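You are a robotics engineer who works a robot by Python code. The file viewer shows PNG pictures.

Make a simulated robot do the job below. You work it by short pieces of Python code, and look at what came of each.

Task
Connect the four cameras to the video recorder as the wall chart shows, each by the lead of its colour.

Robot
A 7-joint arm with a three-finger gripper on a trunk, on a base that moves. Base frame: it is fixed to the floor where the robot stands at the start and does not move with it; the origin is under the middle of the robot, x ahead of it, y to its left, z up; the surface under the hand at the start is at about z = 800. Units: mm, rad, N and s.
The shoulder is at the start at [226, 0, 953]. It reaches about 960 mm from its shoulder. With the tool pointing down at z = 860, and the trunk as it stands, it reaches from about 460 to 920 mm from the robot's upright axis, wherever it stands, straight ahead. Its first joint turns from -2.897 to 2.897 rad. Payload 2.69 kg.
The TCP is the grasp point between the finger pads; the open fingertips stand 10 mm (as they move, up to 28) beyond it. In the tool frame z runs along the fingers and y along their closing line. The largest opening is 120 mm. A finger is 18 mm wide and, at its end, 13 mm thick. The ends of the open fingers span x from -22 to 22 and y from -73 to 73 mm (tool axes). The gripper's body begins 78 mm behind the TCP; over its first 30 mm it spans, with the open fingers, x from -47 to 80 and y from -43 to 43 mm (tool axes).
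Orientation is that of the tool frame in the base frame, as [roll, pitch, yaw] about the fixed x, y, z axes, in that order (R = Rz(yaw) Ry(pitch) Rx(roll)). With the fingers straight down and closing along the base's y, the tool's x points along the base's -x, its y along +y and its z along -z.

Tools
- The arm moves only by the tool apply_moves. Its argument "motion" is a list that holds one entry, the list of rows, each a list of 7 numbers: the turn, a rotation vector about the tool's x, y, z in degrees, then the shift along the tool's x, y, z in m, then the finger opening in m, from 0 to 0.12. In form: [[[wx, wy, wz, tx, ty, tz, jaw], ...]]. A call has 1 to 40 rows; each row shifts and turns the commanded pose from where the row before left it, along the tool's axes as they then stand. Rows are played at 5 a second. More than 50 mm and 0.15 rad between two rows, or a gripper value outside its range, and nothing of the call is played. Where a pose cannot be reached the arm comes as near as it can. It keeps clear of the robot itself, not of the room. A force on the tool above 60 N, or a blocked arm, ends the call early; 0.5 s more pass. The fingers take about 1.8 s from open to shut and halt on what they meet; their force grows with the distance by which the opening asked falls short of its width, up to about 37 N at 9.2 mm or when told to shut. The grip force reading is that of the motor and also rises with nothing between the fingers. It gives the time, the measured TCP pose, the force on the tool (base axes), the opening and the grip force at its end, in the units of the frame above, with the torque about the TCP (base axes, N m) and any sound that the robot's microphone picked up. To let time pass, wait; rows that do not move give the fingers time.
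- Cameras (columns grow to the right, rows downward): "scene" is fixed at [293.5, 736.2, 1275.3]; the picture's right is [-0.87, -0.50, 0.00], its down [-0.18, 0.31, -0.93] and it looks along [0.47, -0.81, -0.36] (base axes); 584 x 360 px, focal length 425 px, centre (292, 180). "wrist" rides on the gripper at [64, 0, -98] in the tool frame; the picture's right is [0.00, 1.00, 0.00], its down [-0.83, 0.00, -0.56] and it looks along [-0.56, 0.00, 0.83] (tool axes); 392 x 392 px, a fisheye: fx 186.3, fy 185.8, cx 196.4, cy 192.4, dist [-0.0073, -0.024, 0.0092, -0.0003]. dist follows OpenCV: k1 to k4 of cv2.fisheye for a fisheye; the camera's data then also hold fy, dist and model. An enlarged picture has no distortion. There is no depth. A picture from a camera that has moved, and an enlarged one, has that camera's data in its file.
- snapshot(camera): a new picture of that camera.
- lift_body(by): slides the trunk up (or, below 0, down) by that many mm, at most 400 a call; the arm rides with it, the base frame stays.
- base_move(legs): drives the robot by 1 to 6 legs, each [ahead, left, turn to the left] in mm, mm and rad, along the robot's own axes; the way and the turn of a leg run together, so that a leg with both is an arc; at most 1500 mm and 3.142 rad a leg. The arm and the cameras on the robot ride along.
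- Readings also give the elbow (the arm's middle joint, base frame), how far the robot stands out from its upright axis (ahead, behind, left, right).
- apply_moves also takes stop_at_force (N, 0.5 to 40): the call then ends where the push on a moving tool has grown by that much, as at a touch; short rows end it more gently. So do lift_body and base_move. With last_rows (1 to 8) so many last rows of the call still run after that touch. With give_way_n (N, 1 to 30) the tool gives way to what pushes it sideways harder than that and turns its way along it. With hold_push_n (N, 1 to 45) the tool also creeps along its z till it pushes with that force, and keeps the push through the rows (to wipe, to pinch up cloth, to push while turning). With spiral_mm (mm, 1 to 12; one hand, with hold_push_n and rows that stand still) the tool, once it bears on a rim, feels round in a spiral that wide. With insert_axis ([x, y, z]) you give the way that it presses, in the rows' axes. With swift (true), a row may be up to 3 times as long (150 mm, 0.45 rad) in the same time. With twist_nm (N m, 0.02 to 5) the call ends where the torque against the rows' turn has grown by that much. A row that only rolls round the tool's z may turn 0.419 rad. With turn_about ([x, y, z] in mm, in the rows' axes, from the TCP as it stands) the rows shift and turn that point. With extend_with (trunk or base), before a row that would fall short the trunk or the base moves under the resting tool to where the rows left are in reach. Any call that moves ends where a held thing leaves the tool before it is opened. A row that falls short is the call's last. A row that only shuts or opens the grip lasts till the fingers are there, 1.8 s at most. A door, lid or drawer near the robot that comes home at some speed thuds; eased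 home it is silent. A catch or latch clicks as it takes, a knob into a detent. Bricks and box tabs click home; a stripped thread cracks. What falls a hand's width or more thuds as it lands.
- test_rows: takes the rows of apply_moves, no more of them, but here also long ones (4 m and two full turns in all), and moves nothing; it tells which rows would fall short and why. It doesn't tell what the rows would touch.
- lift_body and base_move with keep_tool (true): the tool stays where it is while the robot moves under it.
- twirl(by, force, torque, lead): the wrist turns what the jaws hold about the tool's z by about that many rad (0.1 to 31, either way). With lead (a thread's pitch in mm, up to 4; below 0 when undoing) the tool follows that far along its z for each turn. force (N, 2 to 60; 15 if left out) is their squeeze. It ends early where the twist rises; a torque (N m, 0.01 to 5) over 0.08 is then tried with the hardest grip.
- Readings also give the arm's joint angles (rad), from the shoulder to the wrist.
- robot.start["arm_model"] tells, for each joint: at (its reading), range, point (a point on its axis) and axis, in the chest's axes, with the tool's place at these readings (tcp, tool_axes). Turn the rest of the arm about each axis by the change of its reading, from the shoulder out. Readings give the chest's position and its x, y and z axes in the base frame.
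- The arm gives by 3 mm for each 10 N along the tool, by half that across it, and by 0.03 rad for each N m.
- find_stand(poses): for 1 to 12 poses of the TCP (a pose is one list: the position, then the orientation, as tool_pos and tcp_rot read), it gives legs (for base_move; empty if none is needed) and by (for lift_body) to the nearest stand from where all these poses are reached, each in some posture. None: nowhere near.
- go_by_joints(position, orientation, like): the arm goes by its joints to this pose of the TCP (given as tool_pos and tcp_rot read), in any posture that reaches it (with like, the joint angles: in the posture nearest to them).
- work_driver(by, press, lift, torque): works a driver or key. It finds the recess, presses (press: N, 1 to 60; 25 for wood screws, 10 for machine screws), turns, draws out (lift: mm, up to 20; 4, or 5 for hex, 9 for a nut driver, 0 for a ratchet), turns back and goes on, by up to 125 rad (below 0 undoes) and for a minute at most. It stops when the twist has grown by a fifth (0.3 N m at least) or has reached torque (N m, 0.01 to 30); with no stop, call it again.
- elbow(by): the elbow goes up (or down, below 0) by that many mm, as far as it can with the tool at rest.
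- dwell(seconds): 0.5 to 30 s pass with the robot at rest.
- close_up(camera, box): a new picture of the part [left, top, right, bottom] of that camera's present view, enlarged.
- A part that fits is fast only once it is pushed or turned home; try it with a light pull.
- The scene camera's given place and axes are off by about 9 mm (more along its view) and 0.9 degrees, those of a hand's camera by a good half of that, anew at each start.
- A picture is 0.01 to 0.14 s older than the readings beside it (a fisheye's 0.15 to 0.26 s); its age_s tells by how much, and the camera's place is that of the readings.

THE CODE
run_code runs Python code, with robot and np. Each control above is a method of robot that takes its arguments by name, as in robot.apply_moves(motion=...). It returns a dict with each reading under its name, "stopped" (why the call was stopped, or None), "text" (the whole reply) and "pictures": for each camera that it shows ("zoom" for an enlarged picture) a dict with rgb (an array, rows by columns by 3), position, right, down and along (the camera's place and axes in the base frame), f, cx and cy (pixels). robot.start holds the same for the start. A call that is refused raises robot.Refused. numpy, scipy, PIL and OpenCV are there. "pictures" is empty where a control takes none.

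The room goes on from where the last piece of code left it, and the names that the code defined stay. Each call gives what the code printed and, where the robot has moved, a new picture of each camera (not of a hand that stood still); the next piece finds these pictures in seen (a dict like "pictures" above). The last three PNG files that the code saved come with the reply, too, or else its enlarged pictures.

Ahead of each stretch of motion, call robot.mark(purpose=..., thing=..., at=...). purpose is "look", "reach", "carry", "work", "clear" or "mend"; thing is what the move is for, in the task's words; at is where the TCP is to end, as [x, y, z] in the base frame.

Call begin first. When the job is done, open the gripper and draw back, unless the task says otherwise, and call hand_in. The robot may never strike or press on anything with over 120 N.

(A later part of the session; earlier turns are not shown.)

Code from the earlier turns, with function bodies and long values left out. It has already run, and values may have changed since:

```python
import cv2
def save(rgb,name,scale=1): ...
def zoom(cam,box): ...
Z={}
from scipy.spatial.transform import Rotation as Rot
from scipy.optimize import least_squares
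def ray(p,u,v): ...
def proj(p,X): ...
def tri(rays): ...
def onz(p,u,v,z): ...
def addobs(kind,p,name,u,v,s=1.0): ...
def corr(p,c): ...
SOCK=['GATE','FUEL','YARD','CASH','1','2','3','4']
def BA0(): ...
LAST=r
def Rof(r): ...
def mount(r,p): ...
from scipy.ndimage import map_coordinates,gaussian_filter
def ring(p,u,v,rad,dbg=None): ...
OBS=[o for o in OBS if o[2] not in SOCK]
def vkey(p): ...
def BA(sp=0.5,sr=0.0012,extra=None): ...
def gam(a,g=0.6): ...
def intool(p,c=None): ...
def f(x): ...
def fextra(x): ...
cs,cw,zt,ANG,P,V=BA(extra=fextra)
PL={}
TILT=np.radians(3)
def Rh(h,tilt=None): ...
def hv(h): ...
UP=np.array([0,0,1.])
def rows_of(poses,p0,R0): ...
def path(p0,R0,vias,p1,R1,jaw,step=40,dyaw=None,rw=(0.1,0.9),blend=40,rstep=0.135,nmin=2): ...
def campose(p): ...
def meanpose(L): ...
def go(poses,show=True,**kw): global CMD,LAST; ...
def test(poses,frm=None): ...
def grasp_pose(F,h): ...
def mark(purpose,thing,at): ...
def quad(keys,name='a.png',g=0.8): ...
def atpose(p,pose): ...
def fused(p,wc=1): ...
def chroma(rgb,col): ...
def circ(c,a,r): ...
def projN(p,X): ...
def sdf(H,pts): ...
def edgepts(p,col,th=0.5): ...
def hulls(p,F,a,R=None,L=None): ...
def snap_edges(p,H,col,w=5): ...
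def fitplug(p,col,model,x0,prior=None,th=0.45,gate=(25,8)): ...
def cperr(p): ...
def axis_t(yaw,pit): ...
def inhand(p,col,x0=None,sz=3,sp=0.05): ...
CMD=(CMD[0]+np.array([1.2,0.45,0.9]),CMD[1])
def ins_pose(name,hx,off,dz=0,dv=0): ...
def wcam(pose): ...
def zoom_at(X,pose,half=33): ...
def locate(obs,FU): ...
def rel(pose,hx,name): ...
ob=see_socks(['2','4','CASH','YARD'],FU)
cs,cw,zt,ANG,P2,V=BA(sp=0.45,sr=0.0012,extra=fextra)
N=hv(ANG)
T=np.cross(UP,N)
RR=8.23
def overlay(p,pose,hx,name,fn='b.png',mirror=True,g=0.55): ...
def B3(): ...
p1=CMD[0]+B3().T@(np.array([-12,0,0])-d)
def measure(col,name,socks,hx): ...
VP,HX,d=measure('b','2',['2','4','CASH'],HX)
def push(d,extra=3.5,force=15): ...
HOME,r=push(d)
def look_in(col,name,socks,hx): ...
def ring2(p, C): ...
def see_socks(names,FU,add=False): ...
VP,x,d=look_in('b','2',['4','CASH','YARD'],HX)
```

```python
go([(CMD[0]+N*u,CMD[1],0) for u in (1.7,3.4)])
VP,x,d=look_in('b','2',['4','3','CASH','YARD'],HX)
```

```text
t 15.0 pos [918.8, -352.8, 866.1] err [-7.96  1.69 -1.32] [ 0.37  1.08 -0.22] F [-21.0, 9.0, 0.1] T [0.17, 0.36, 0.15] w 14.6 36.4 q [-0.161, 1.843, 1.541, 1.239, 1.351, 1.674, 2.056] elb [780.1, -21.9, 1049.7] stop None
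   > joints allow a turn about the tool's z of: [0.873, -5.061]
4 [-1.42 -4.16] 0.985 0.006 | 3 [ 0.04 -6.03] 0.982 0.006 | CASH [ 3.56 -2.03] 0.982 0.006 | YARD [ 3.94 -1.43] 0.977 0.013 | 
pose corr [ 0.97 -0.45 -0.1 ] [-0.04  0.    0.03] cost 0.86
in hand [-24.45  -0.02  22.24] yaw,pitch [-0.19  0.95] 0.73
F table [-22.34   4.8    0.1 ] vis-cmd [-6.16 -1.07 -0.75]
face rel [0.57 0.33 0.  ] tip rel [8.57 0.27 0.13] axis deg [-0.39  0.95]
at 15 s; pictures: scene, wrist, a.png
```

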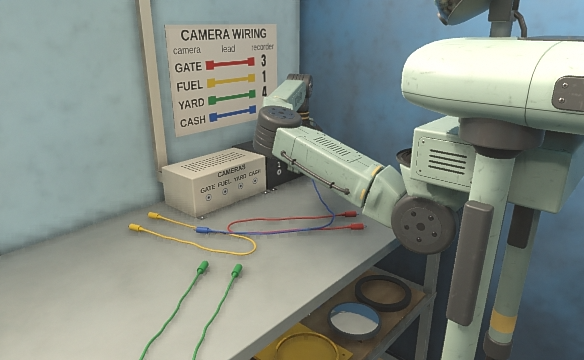

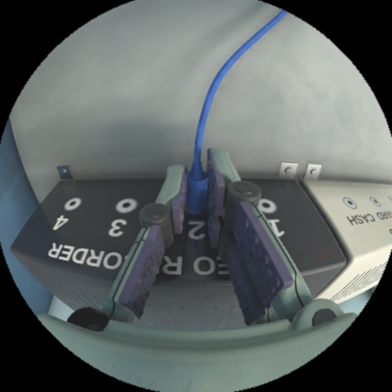

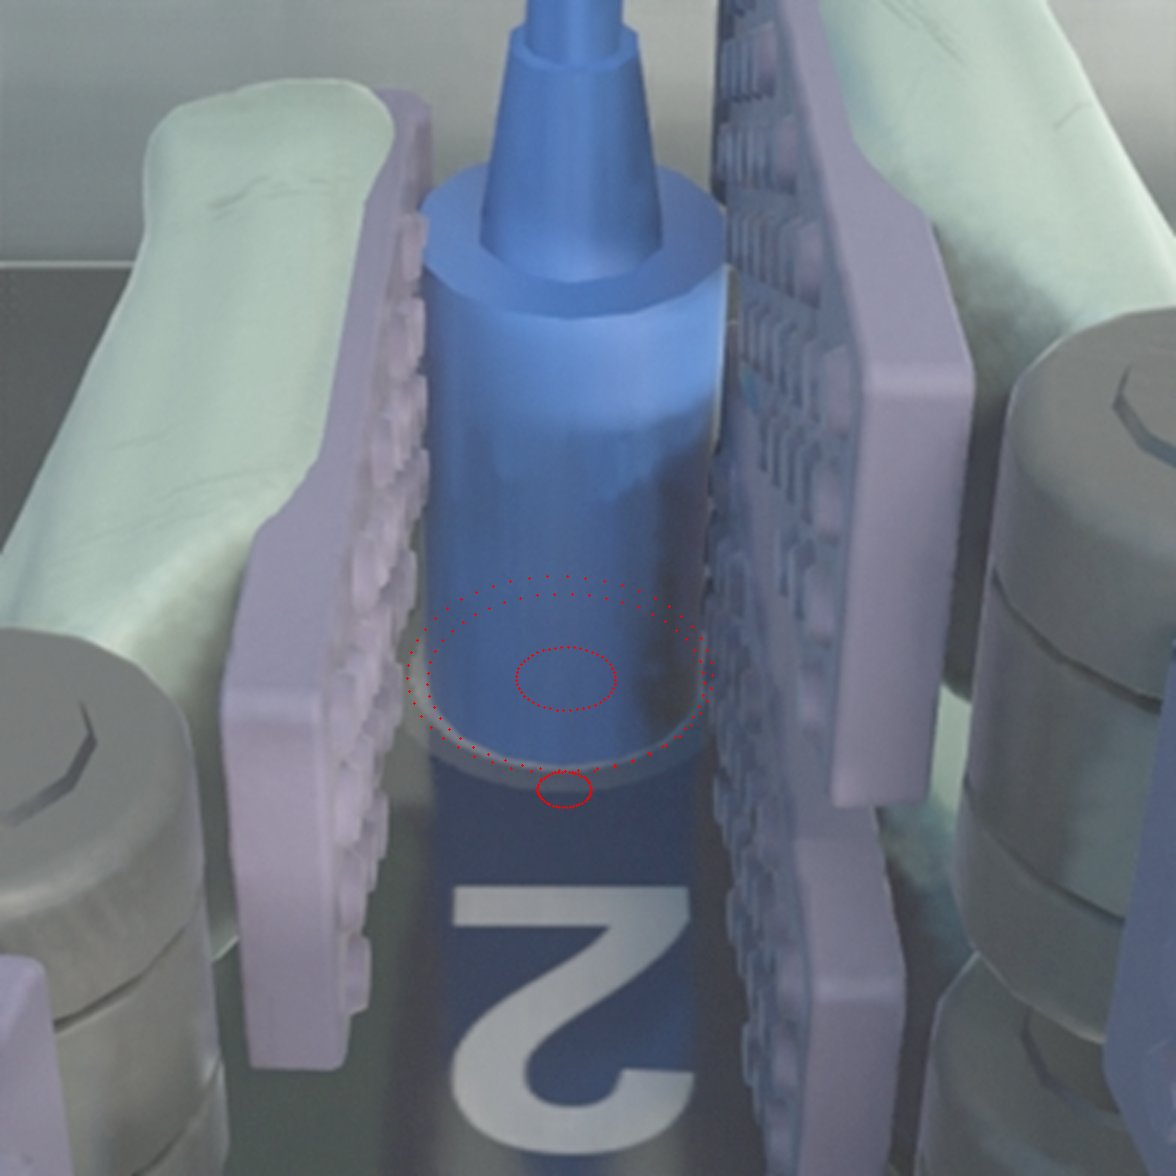

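```python
def tug(back=1.3):
    u0=(CMD[0]-HOME)@N
    r=go([(HOME+N*u,CMD[1],0) for u in (u0*0.4,-back*0.5,-back,-back,-back)])
    print('pull',B3()@r['mean force'])
tug()
VP,x,d=look_in('b','2',['4','3','CASH','YARD'],HX)
```

```text
t 16.5 pos [918.4, -352.6, 865.5] err [-0.31  0.32 -1.92] [-0.06 -0.12 -0.05] F [3.7, -1.5, 0.6] T [-0.05, -0.1, -0.01] w 14.6 37.0 q [-0.178, 1.848, 1.538, 1.276, 1.363, 1.656, 2.035] elb [777.2, -13.6, 1052.9] stop None
   > mean force: [0.68, -0.38, 0.19]
   > joints allow a turn about the tool's z of: [0.873, -5.061]
pull [ 0.74 -0.24  0.19]
4 [-1.69 -5.68] 0.985 0.009 | 3 [ 0.92 -8.96] 0.981 0.009 | CASH [ 5.32 -4.01] 0.981 0.009 | YARD [ 5.19 -3.11] 0.978 0.017 | 
pose corr [ 1.44 -0.77 -0.02] [ 0.01 -0.01  0.01] cost 1.54
in hand [-24.5   -0.01  22.23] yaw,pitch [-0.16  0.93] 1.0
F table [ 3.92 -0.76  0.6 ] vis-cmd [ 1.51 -0.97 -1.31]
face rel [0.57 0.42 0.03] tip rel [8.56 0.38 0.35] axis deg [-0.26  2.24]
at 17 s; pictures: scene, wrist, a.png
```

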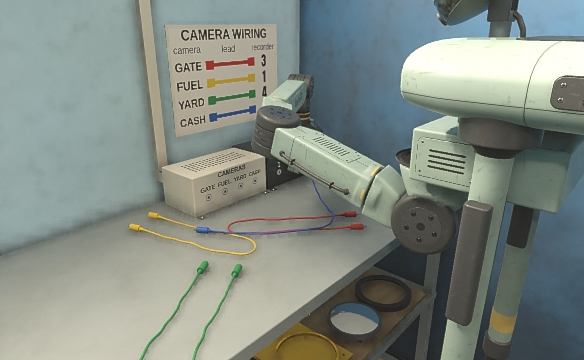

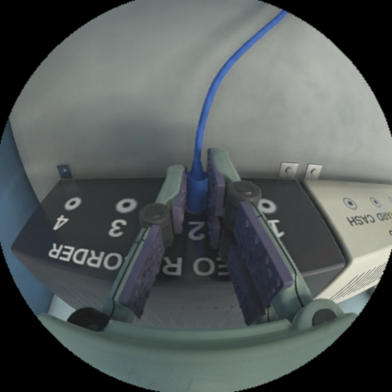

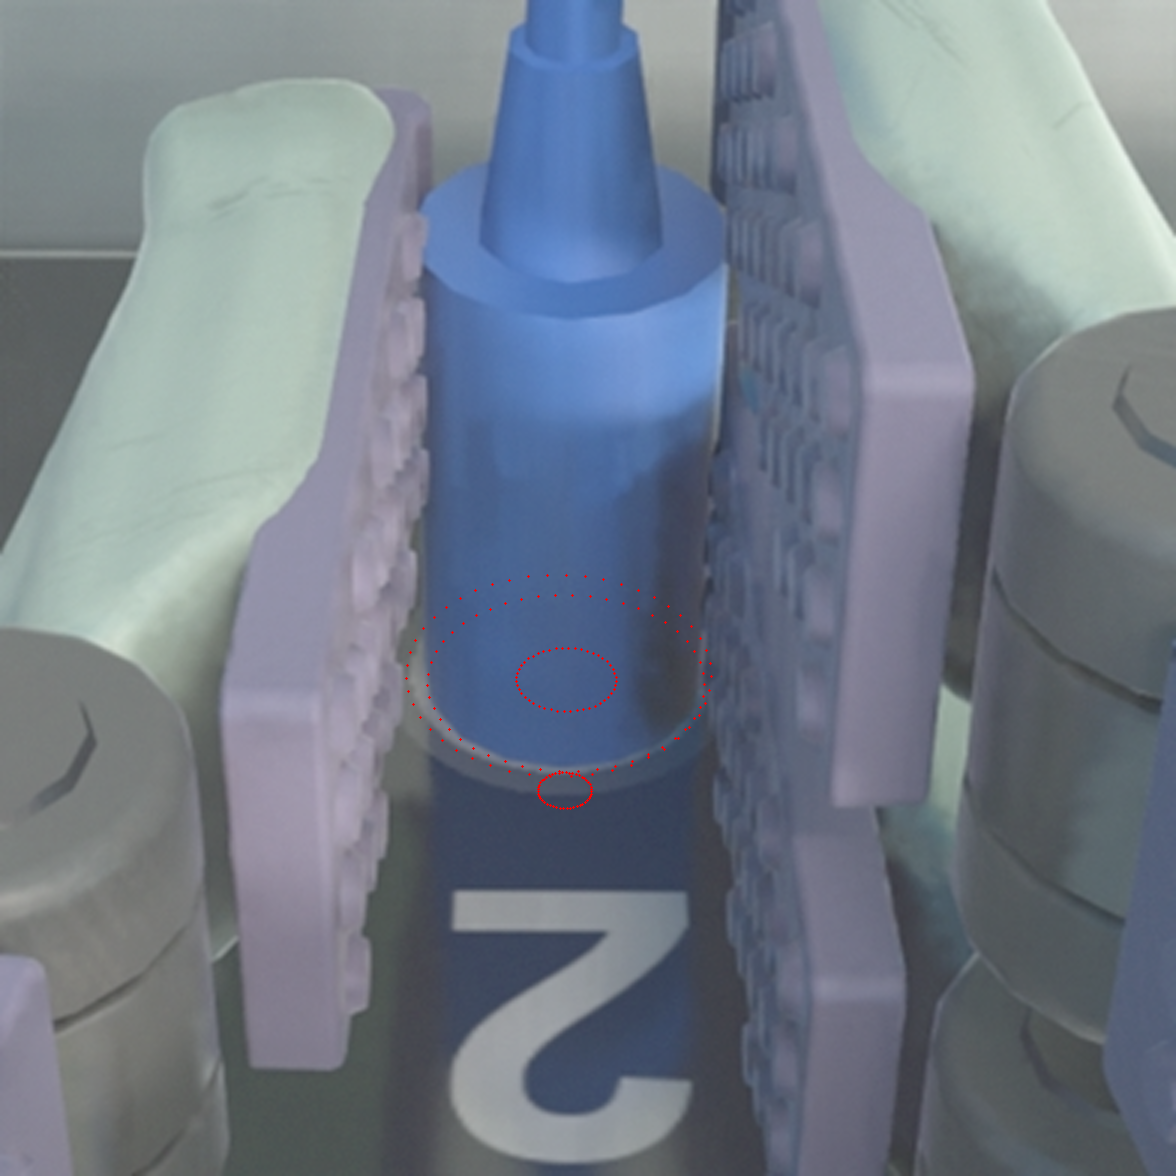

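```python
ZP=807.5
def scam(): return corr(robot.start['pictures']['scene'],cs)
def scene_plug(k,guess=None):
    F,h=guess or PL[k];c=proj(scam(),F-hv(h)*14)
    p=corr(zoom('scene',[float(c[0]-45),float(c[1]-28),float(c[0]+45),float(c[1]+28)]),cs)
    x,e,im=fitplug(p,k[0],lambda x:(np.r_[x[:2],zt+8],hv(x[2])),[*F[:2],h],gate=(40,20,8));print(k,x[:2],np.degrees(x[2]),e,'was',PL[k][0],np.degrees(PL[k][1]))
    PL[k]=(np.r_[x[:2],ZP],x[2]);return im
save(scene_plug('b2'),'a.png')
save(zoom('scene',[180,165,380,288])['rgb'],'b.png',2)
```

```text
b2 [958.36  63.47] 21.332165930935634 0.24963077453546134 was [957.96  54.58 807.03] -8.98676299529548
at 17 s; pictures: a.png, b.png
```

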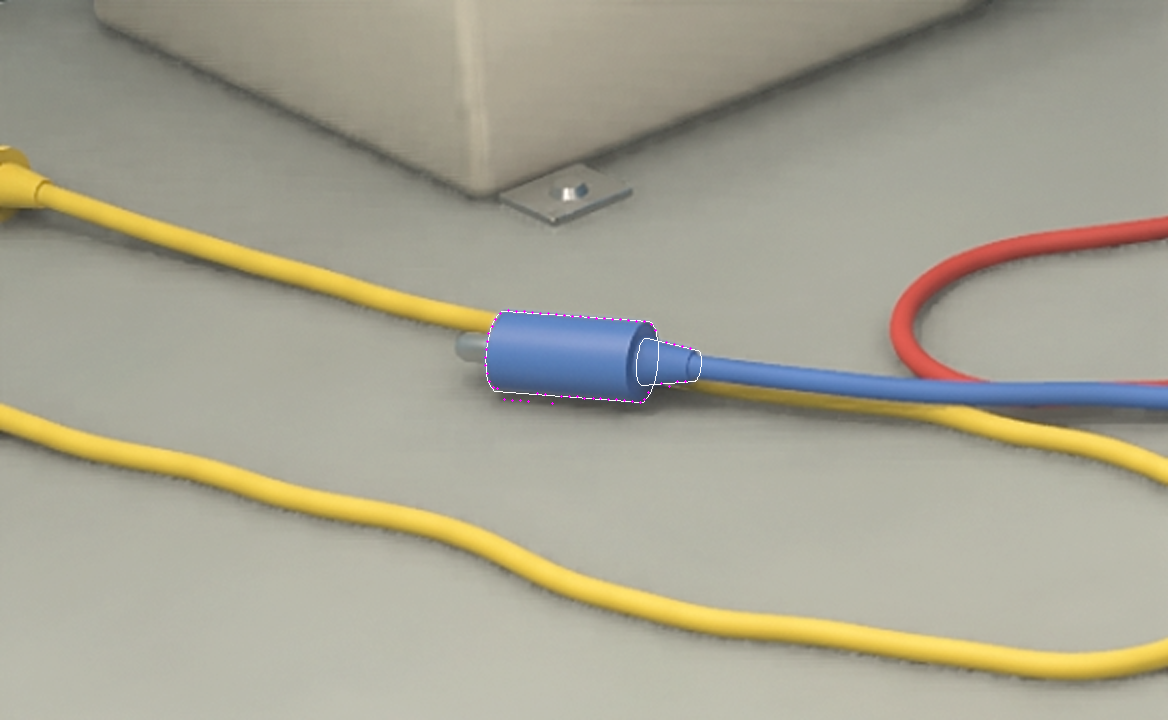

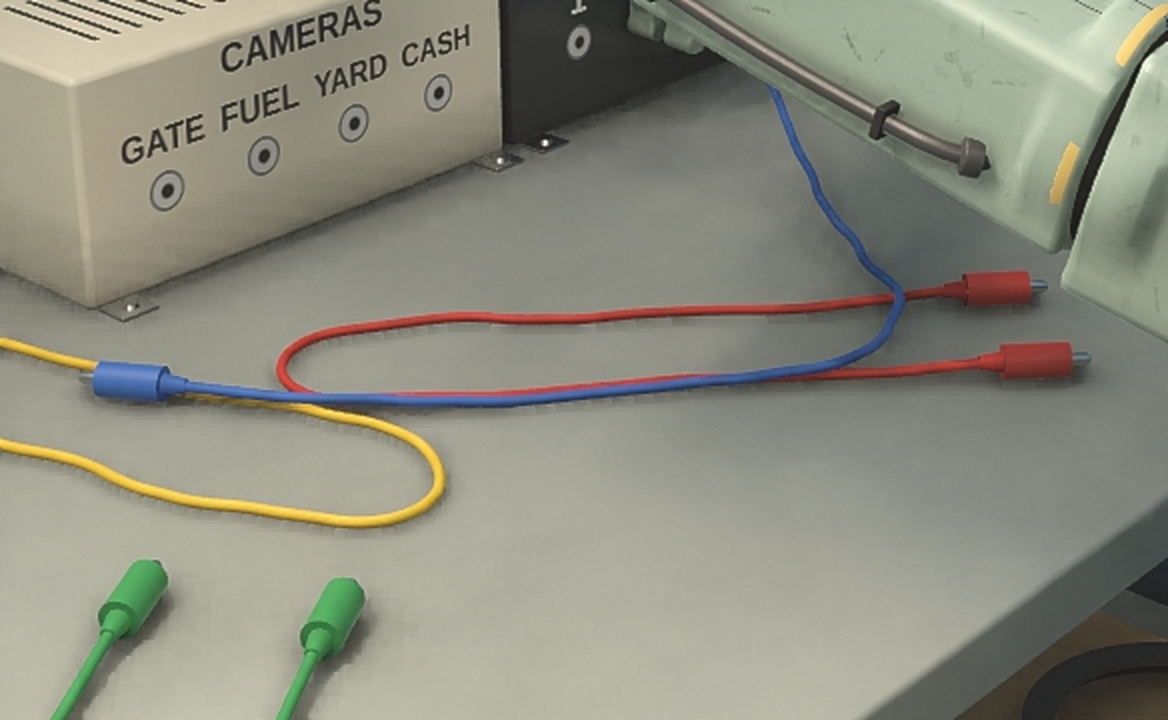

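```python
GP=np.array([-23.6,0,22.2])
def leave_to(k,thing,vias=(),jaw=24,dyaw=None,hover=30,rw=(0.2,0.9),R=None,up=50):
    pg,Rg=grasp_pose(*PL[k]);ph=pg+UP*hover
    mark('clear','seated plug',HOME+UP*up-N*25)
    go([(CMD[0],CMD[1],jaw)],show=False)
    W=path(*CMD,[HOME+UP*up-N*25,*vias,ph+UP*40],ph,Rg,jaw,dyaw=dyaw,rw=rw,blend=35)
    mark('reach',thing,pg)
    go(W)
def wrist_plug(k):
    F,h=PL[k];p=zoom_at(F-hv(h)*20,CMD,42);FU=fused(p,1);q=corr(atpose(p,FU),cw)
    x,e,im=fitplug(q,k[0],lambda x:(np.r_[x[:2],x[3]],hv(x[2])),[*F[:2],h,ZP],prior=lambda x:[(x[3]-ZP)/0.02],gate=(30,15,8))
    print(k,x[:2],x[3],np.degrees(x[2]),round(e,2),'was',F,np.degrees(h),'fu-cmd',FU[0]-CMD[0])
    PL[k]=(np.r_[x[:2],ZP],x[2]);pg,Rg=grasp_pose(*PL[k])
    for x0,x1,y0,y1 in [(-9,9,-10,-23),(4,22,10,23),(-22,-4,10,23)]:
        C=np.array([pg+Rg@[a,b,28] for a,b in [(x0,y0),(x1,y0),(x1,y1),(x0,y1)]]);cv2.polylines(im,[np.round(projN(q,C)*2).astype(np.int32)],True,(0,255,255),1)
    save(im,'a.png');return FU
leave_to('b2','blue lead, second plug')
FU=wrist_plug('b2')
```

```text
t 21.9 pos [936.2, 55.0, 857.4] err [ 0.88  0.52 -1.03] [-0.12  0.22 -0.22] F [-0.1, 0.9, 0.2] T [0.02, -0.02, -0.01] w 23.6 0.0 q [-1.159, 1.799, 1.396, 1.773, 1.356, 1.674, 1.939] elb [660.3, 293.6, 1041.4] stop None
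   > joints allow a turn about the tool's z of: [1.047, -5.061]
b2 [959.74  62.75] 807.5029393339778 17.079180139055907 0.23 was [958.36  63.47 807.5 ] 21.332165930935634 fu-cmd [ 0.15 -0.01 -0.38]
at 22 s; pictures: scene, wrist, a.png
```

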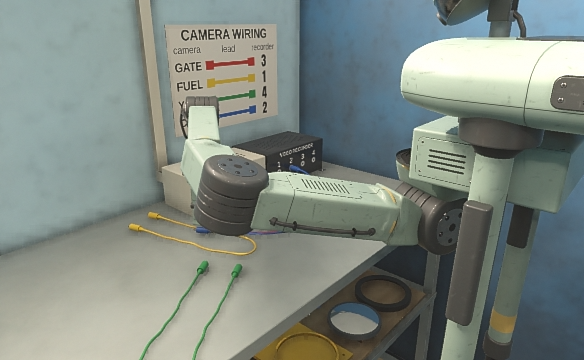

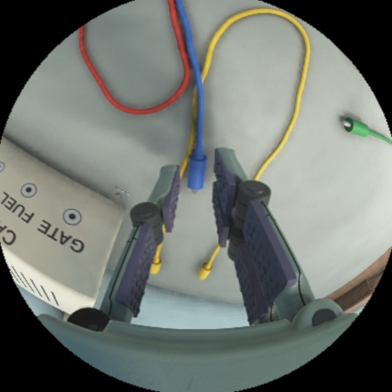

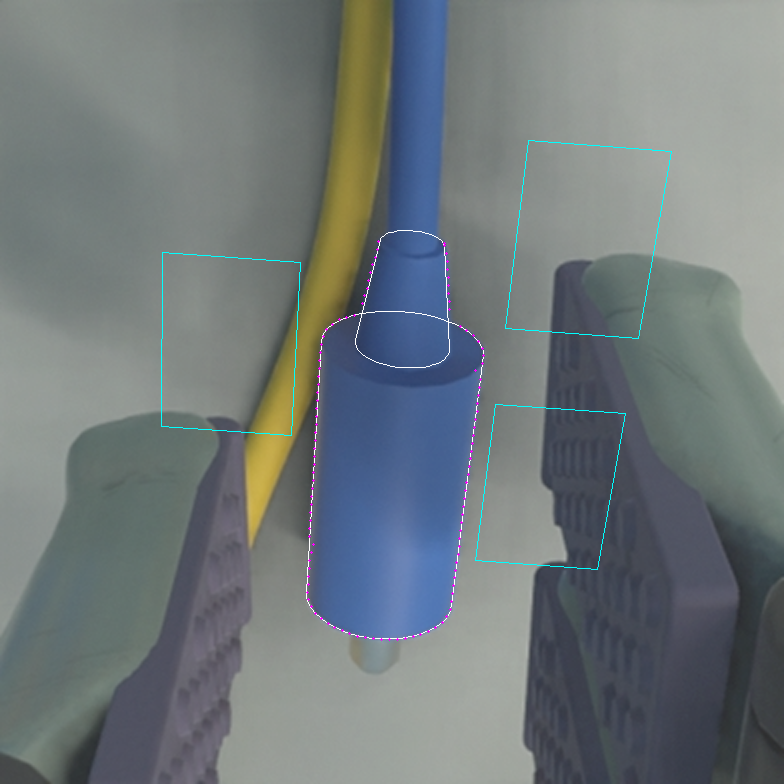

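```python
F,h=PL['b2'];Rg=Rot.from_rotvec(hv(h)*np.radians(-5)).as_matrix()@Rh(h)
pg=F-Rg@np.array([-23.6,0,24.7])-(FU[0]-CMD[0])
mark('reach','blue lead, second plug',pg)
go(path(*CMD,[pg-Rg[:,2]*15],pg,Rg,20.5,step=10,rw=(0,0.6)))
p=zoom('wrist',[158,145,238,225]);x,im=inhand(p,'b',[-23.6,0,24.7,0,TILT],sp=0.002);save(im,'a.png');print(cperr(p))
```

```text
t 22.9 pos [934.0, 58.2, 830.7] err [-1.22  0.78 -0.52] [0.17 0.   0.12] F [-0.3, 1.1, 1.1] T [-0.01, 0.01, -0.03] w 20.3 0.2 q [-1.215, 1.721, 1.4, 1.822, 1.393, 1.595, 2.019] elb [649.0, 309.5, 1011.8] stop None
   > joints allow a turn about the tool's z of: [0.873, -4.189]
in hand [-23.23   0.18  26.74] yaw,pitch [0.15 3.08] 0.52
(array([-1.22, -1.22,  0.76]), array([ 0.14, -0.01,  0.16]))
at 23 s; pictures: scene, wrist, a.png
```

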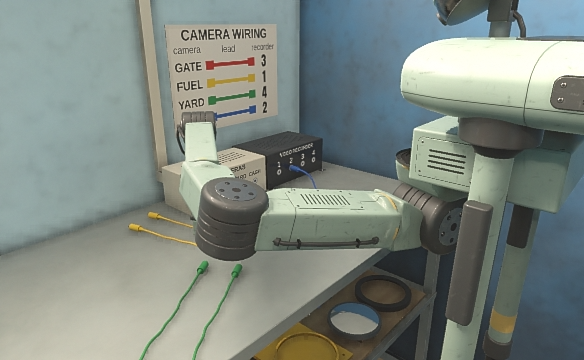

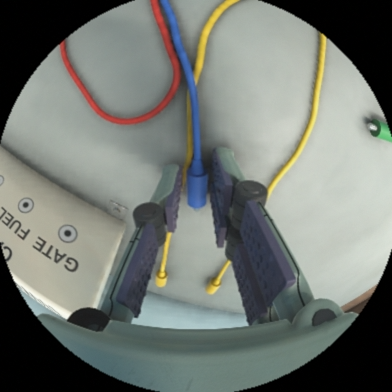

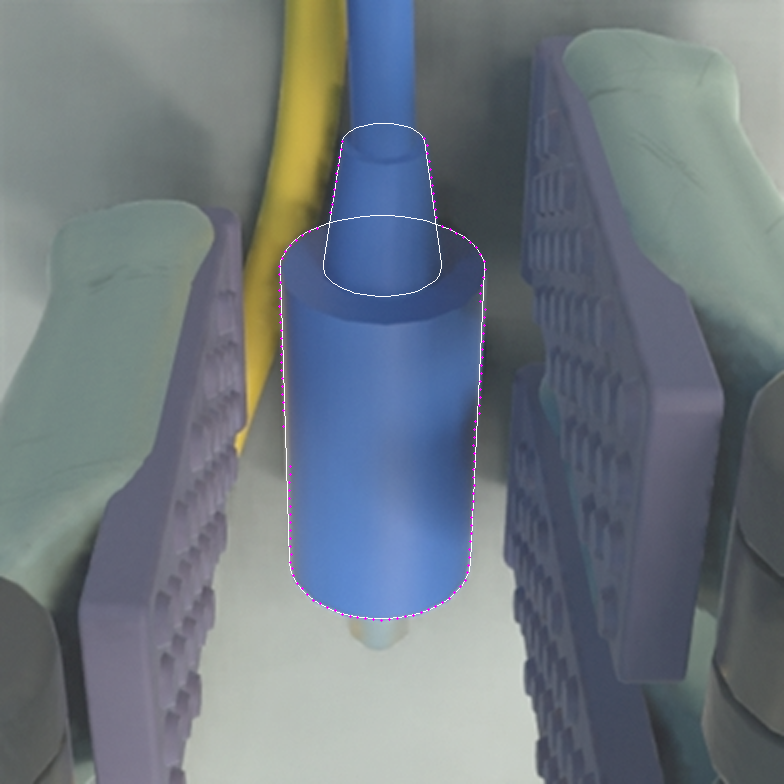

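```python
FU=fused(p,0);ob=see_socks(['GATE','FUEL','YARD'],FU);VP=locate(ob,FU);print(VP[0],VP[0]-CMD[0])
x2,e,im=fitplug(corr(atpose(p,VP),cw),'b',lambda x:(np.r_[x[:2],ZP],hv(x[2]),x[3],x[4]),[*PL['b2'][0][:2],PL['b2'][1],7.5,28]);print(x2,e,VP[1].T@(np.r_[x2[:2],ZP]-VP[0]))
# reference: the first grasp, where the fingertips touched the bench
ob3=[(o[2],o[1],np.array(o[3:5]),0) for o in OBS if vkey(o[1])==vkey(Z['w3a']) and o[2] in SOCK]
V3=locate(ob3,campose(Z['w3a']));print(V3[0],(V3[0]+V3[1]@[22,11,28]))
x3,e,im=fitplug(corr(atpose(Z['w3a'],V3),cw),'b',lambda x:(np.r_[x[:2],ZP],hv(x[2]),x[3],x[4]),[*PL['b1'][0][:2],PL['b1'][1],7.5,28]);print(x3,e,V3[1].T@(np.r_[x3[:2],ZP]-V3[0]))
for c in [[22,10,28],[22,23,28],[9,-10,28],[-9,-10,28]]: print(c,VP[0]+VP[1]@c)
```

```text
GATE [  6.12 -10.01] 0.968 0.009 | FUEL [ 6.13 -7.19] 0.969 0.012 | YARD [ 9.86 -7.62] 0.972 0.025 | 
pose corr [ 1.04 -0.09  1.88] [-0.04 -0.01  0.02] cost 2.66
[935.03  57.1  833.22] [-0.19 -0.31  2.  ]
[959.41  62.54   0.3    7.52  28.07] 0.5198161602198752 [-23.49   0.17  27.09]
pose corr [0.16 0.12 0.48] [-0. -0. -0.] cost 0.16
[938.01  -6.09 829.99] [918.79   6.9  800.83]
[960.03  -8.65  -0.1    7.52  27.8 ] 0.26763931972581645 [-20.89  -0.33  23.68]
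[22, 10, 28] [913.26  58.18 803.34]
[22, 23, 28] [909.42  70.55 802.23]
[9, -10, 28] [931.55  43.05 805.74]
[-9, -10, 28] [948.69  48.45 806.69]
at 23 s; pictures: 090_zoom.png, 091_zoom.png, 092_zoom.png
```

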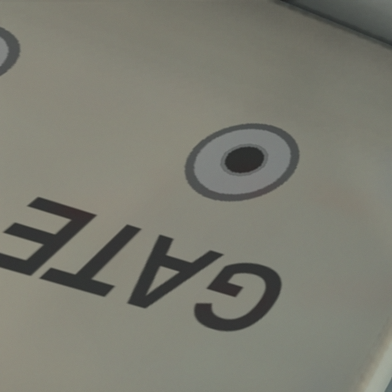

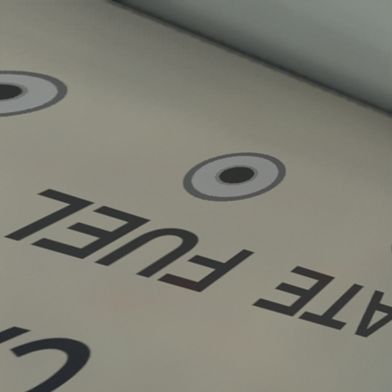

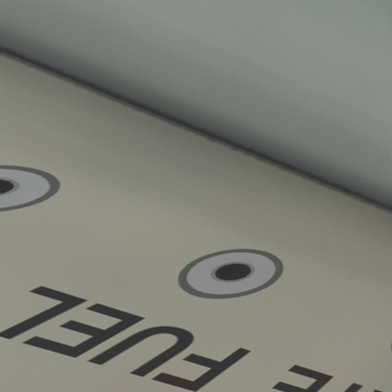

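```python
p1=CMD[0]+CMD[1][:,2]*2.8
go([(p1,CMD[1],20.5),(p1,CMD[1],20.5),(p1,CMD[1],0)])
p=zoom('wrist',[158,145,238,225]);FU=fused(p,0);ob=see_socks(['GATE','FUEL'],FU);VP=locate(ob,FU);print(VP[0],VP[0]-CMD[0])
x2,e,im=fitplug(corr(atpose(p,VP),cw),'b',lambda x:(np.r_[x[:2],ZP],hv(x[2])),[*PL['b2'][0][:2],PL['b2'][1]]);print(x2,e,VP[1].T@(np.r_[x2[:2],ZP]-VP[0]))
x,im2=inhand(p,'b',[-23.6,0,24.7,0,TILT],sp=0.002);save(np.hstack([im,im2]),'a.png')
```

```text
t 24.0 pos [935.3, 56.6, 830.4] err [-0.13 -0.63  1.97] [ 0.03 -0.34  0.16] F [0.6, -0.7, 3.9] T [-0.05, -0.04, -0.02] w 14.7 33.0 q [-1.215, 1.719, 1.401, 1.822, 1.396, 1.592, 2.019] elb [647.3, 309.2, 1008.1] stop None
   > mean force: [-0.06, 0.3, 5.0]
   > joints allow a turn about the tool's z of: [0.873, -4.189]
GATE [-7.39  4.23] 0.996 0.004 | FUEL [-7.91  2.19] 1.0 0.004 | 
pose corr [ 0.29  0.42 -1.36] [0.03 0.01 0.01] cost 1.2
[935.43  56.17 829.53] [-0.   -1.05  1.09]
[959.52  61.82   0.31] 0.4845826488257501 [-23.38   0.18  23.47]
in hand [-23.59   0.15  23.74] yaw,pitch [0.32 3.01] 0.5
at 24 s; pictures: scene, wrist, a.png
```

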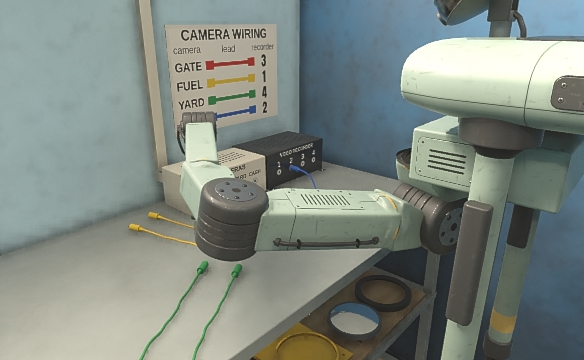

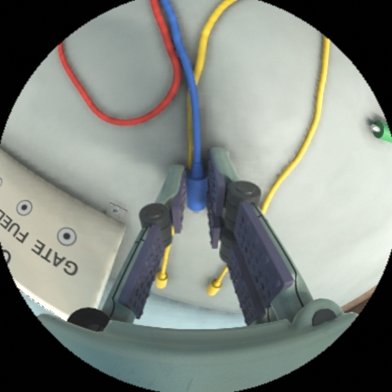

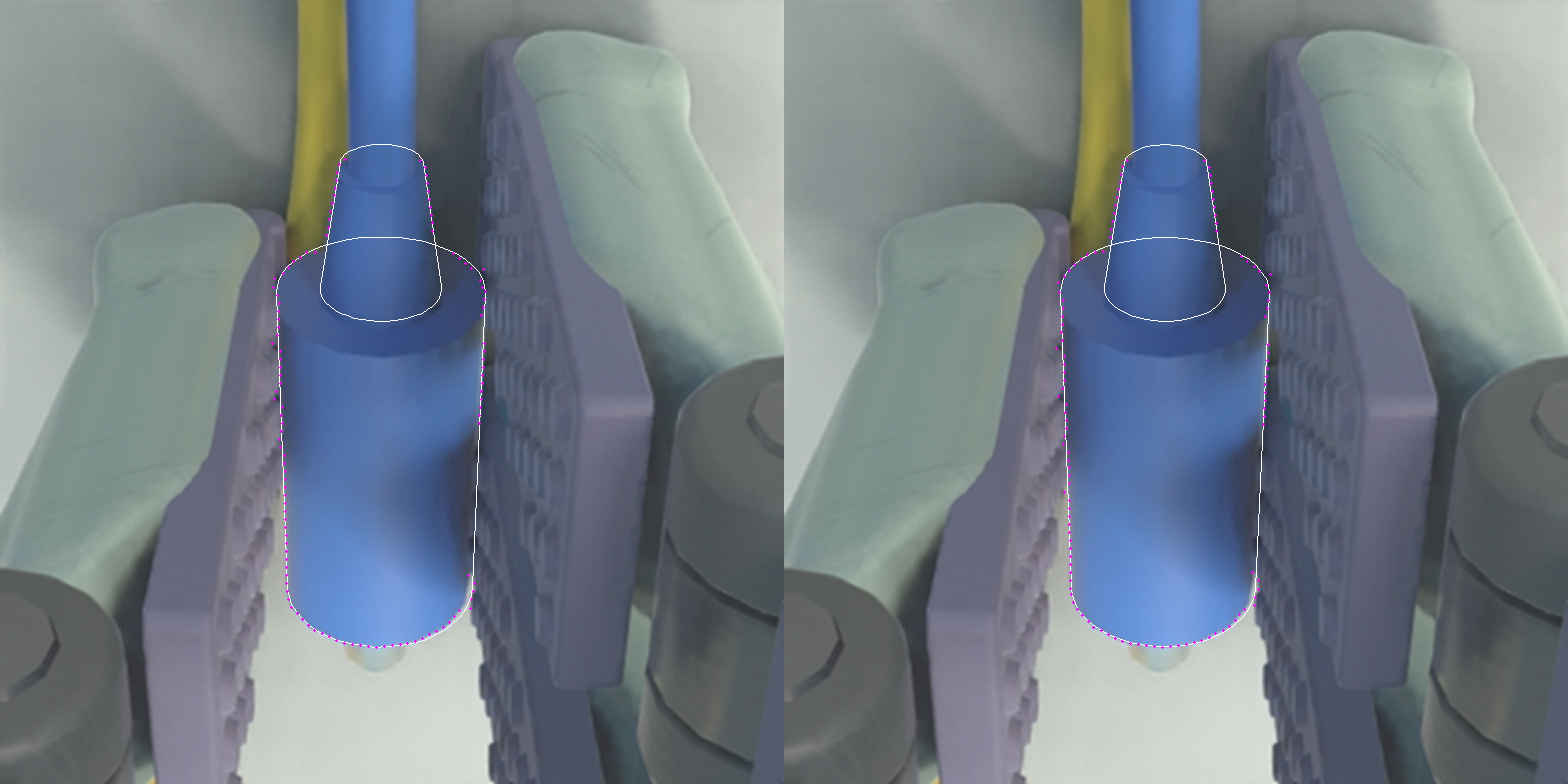

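```python
HX=np.array([-23.5,0.15,23.6,0,TILT])
mark('carry','blue lead to camera socket CASH',ins_pose('CASH',HX,0)[0])
go(path(*CMD,[CMD[0]+UP*25],CMD[0]+UP*42-T*15,CMD[1],0,step=20))
```

```text
t 25.1 pos [932.3, 41.7, 869.4] err [-0.25 -0.8  -1.03] [ 0.11 -0.2   0.11] F [-0.1, -0.2, 0.2] T [0.01, -0.02, 0.01] w 14.7 36.9 q [-1.183, 1.775, 1.342, 1.798, 1.333, 1.642, 1.993] elb [651.9, 301.6, 1034.7] stop None
   > joints allow a turn about the tool's z of: [1.047, -3.142]
at 25 s; pictures: scene, wrist
```

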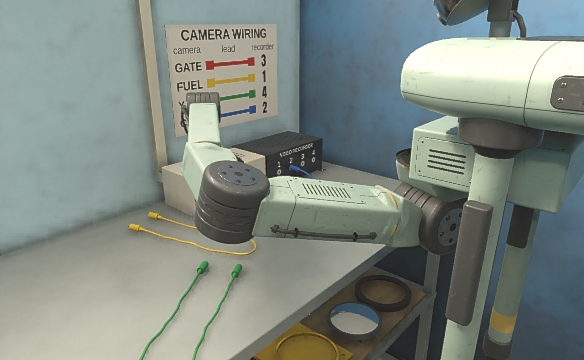

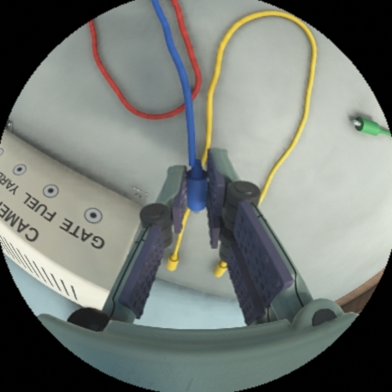

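```python
RR=8.1
def carry_to(name,vias,off=16,dyaw=None,rw=(0.1,0.75),step=35):
    pp,Rp=ins_pose(name,HX,off,dz=0.7,dv=0.7)
    return path(*CMD,[*vias,pp-N*35+UP*3],pp,Rp,0,step=step,rw=rw,dyaw=dyaw)
go(carry_to('CASH',[],rw=(0,0.7)))
VP,HX,d=measure('b','CASH',['CASH','FUEL','GATE','1'],HX)
```

```text
t 27.4 pos [935.0, -195.3, 868.6] err [-0.12  0.38  0.32] [-0.33 -0.03  0.24] F [-0.8, -0.9, 0.4] T [-0.03, 0.01, 0.0] w 14.7 36.6 q [-0.597, 1.826, 1.436, 1.592, 1.353, 1.665, 2.119] elb [766.0, 131.1, 1049.2] stop None
   > joints allow a turn about the tool's z of: [0.873, -5.236]
CASH [ 1.98 31.85] 0.997 0.003 | FUEL [-5.32 19.23] 0.994 0.006 | GATE [-6.03 12.72] 0.99 0.008 | 1 [ 5.41 20.17] 1.002 0.008 | 
pose corr [-4.22  0.48 -1.24] [0.05 0.01 0.09] cost 11.2
in hand [-23.56   0.14  23.6 ] yaw,pitch [0.2  2.99] 0.51
vis-cmd [-5.03 -0.79 -0.86]
face rel [-21.01  -0.08  -0.2 ] tip rel [-13.01  -0.01  -0.21] axis deg [ 0.47 -0.08]
at 27 s; pictures: scene, wrist, a.png
```

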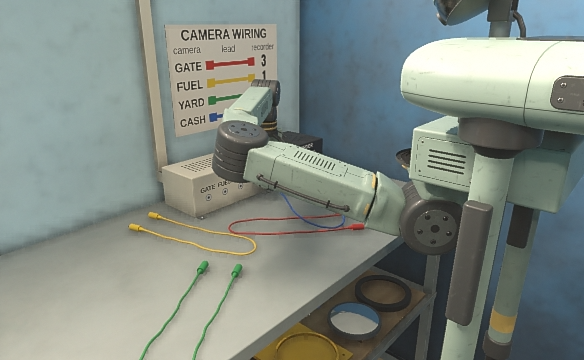

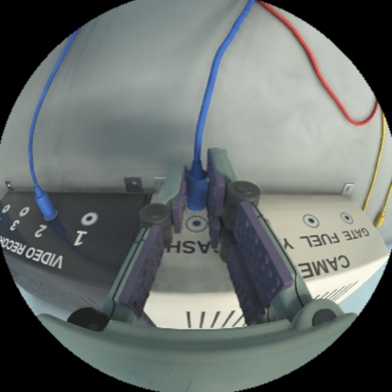

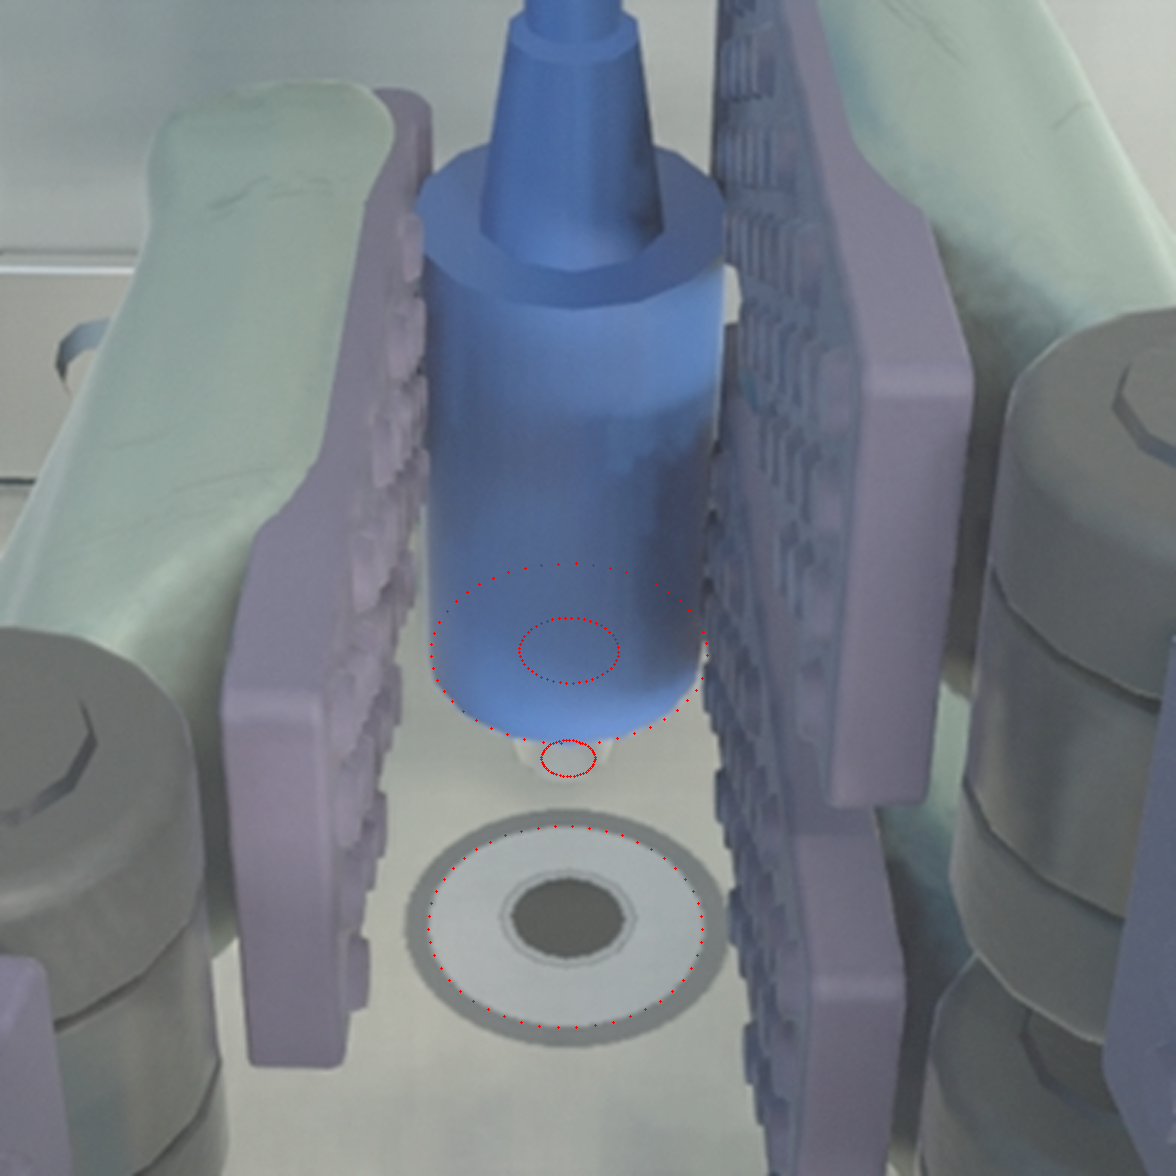

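```python
import time
VP,HX,d=measure('b','CASH',['CASH','FUEL','GATE','1'],HX)
time.sleep(0.4)
VP,HX,d=measure('b','CASH',['CASH','FUEL','GATE','1'],HX)
print(zoom('wrist',[158,160,238,240])['age_s'])
```

```text
CASH [ 1.98 31.86] 0.998 0.004 | FUEL [-5.3  19.23] 0.994 0.006 | GATE [-6.03 12.72] 0.99 0.008 | 1 [ 5.44 20.16] 1.001 0.008 | 
pose corr [-4.22  0.48 -1.24] [0.05 0.01 0.09] cost 11.17
in hand [-23.57   0.15  23.61] yaw,pitch [0.2  2.99] 0.49
vis-cmd [-5.04 -0.79 -0.86]
face rel [-21.    -0.08  -0.2 ] tip rel [-13.    -0.01  -0.21] axis deg [ 0.48 -0.08]
CASH [ 1.98 31.87] 0.998 0.004 | FUEL [-5.32 19.23] 0.994 0.006 | GATE [-6.03 12.73] 0.989 0.008 | 1 [ 5.42 20.18] 1.001 0.007 | 
pose corr [-4.22  0.48 -1.24] [0.05 0.01 0.09] cost 11.2
in hand [-23.57   0.15  23.61] yaw,pitch [0.2  2.99] 0.5
vis-cmd [-5.04 -0.79 -0.86]
face rel [-21.    -0.08  -0.2 ] tip rel [-13.    -0.01  -0.22] axis deg [ 0.48 -0.08]
0.217
at 27 s; pictures: a.png
```

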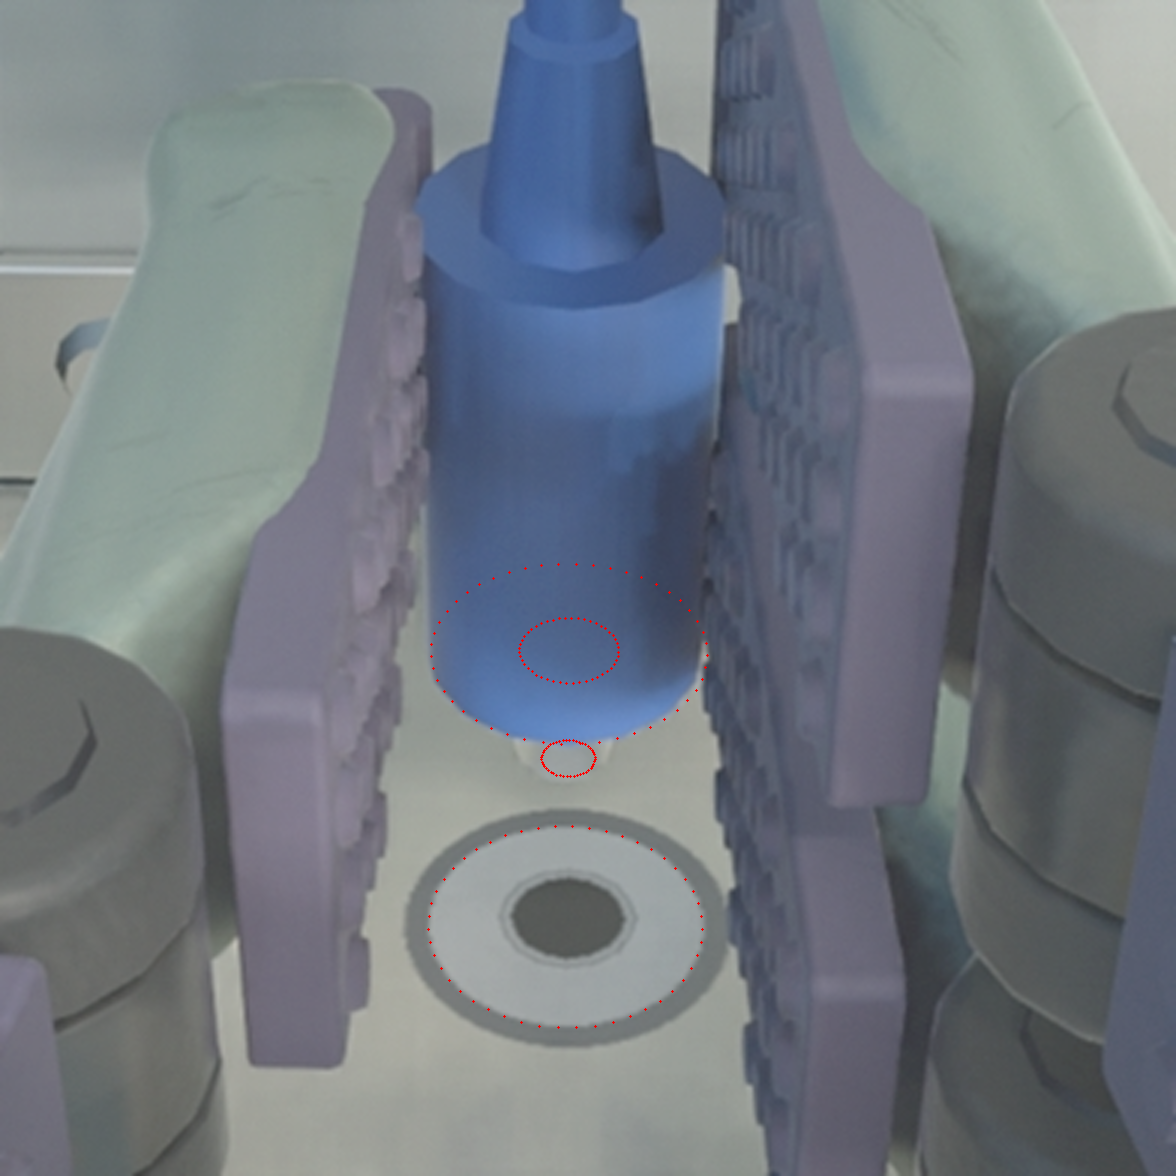

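```python
LAST=robot.dwell(seconds=0.5);print(LAST['tool_pos'])
VP,HX,d=measure('b','CASH',['CASH','FUEL','GATE','1'],HX)
```

```text
[934.9, -194.9, 868.8]
CASH [1.34 4.97] 1.007 0.005 | FUEL [5.29 4.27] 1.007 0.003 | GATE [4.82 3.18] 1.006 0.003 | 1 [-3.72  2.02] 1.008 0.004 | 
pose corr [ 0.36 -0.26 -1.25] [-0.06  0.02  0.08] cost 1.77
in hand [-23.55   0.14  23.61] yaw,pitch [0.17 2.99] 0.49
vis-cmd [-0.24 -0.59 -1.05]
face rel [-16.19   0.11  -0.37] tip rel [-8.19  0.18 -0.37] axis deg [ 0.48 -0.01]
at 28 s; pictures: scene, wrist, a.png
```

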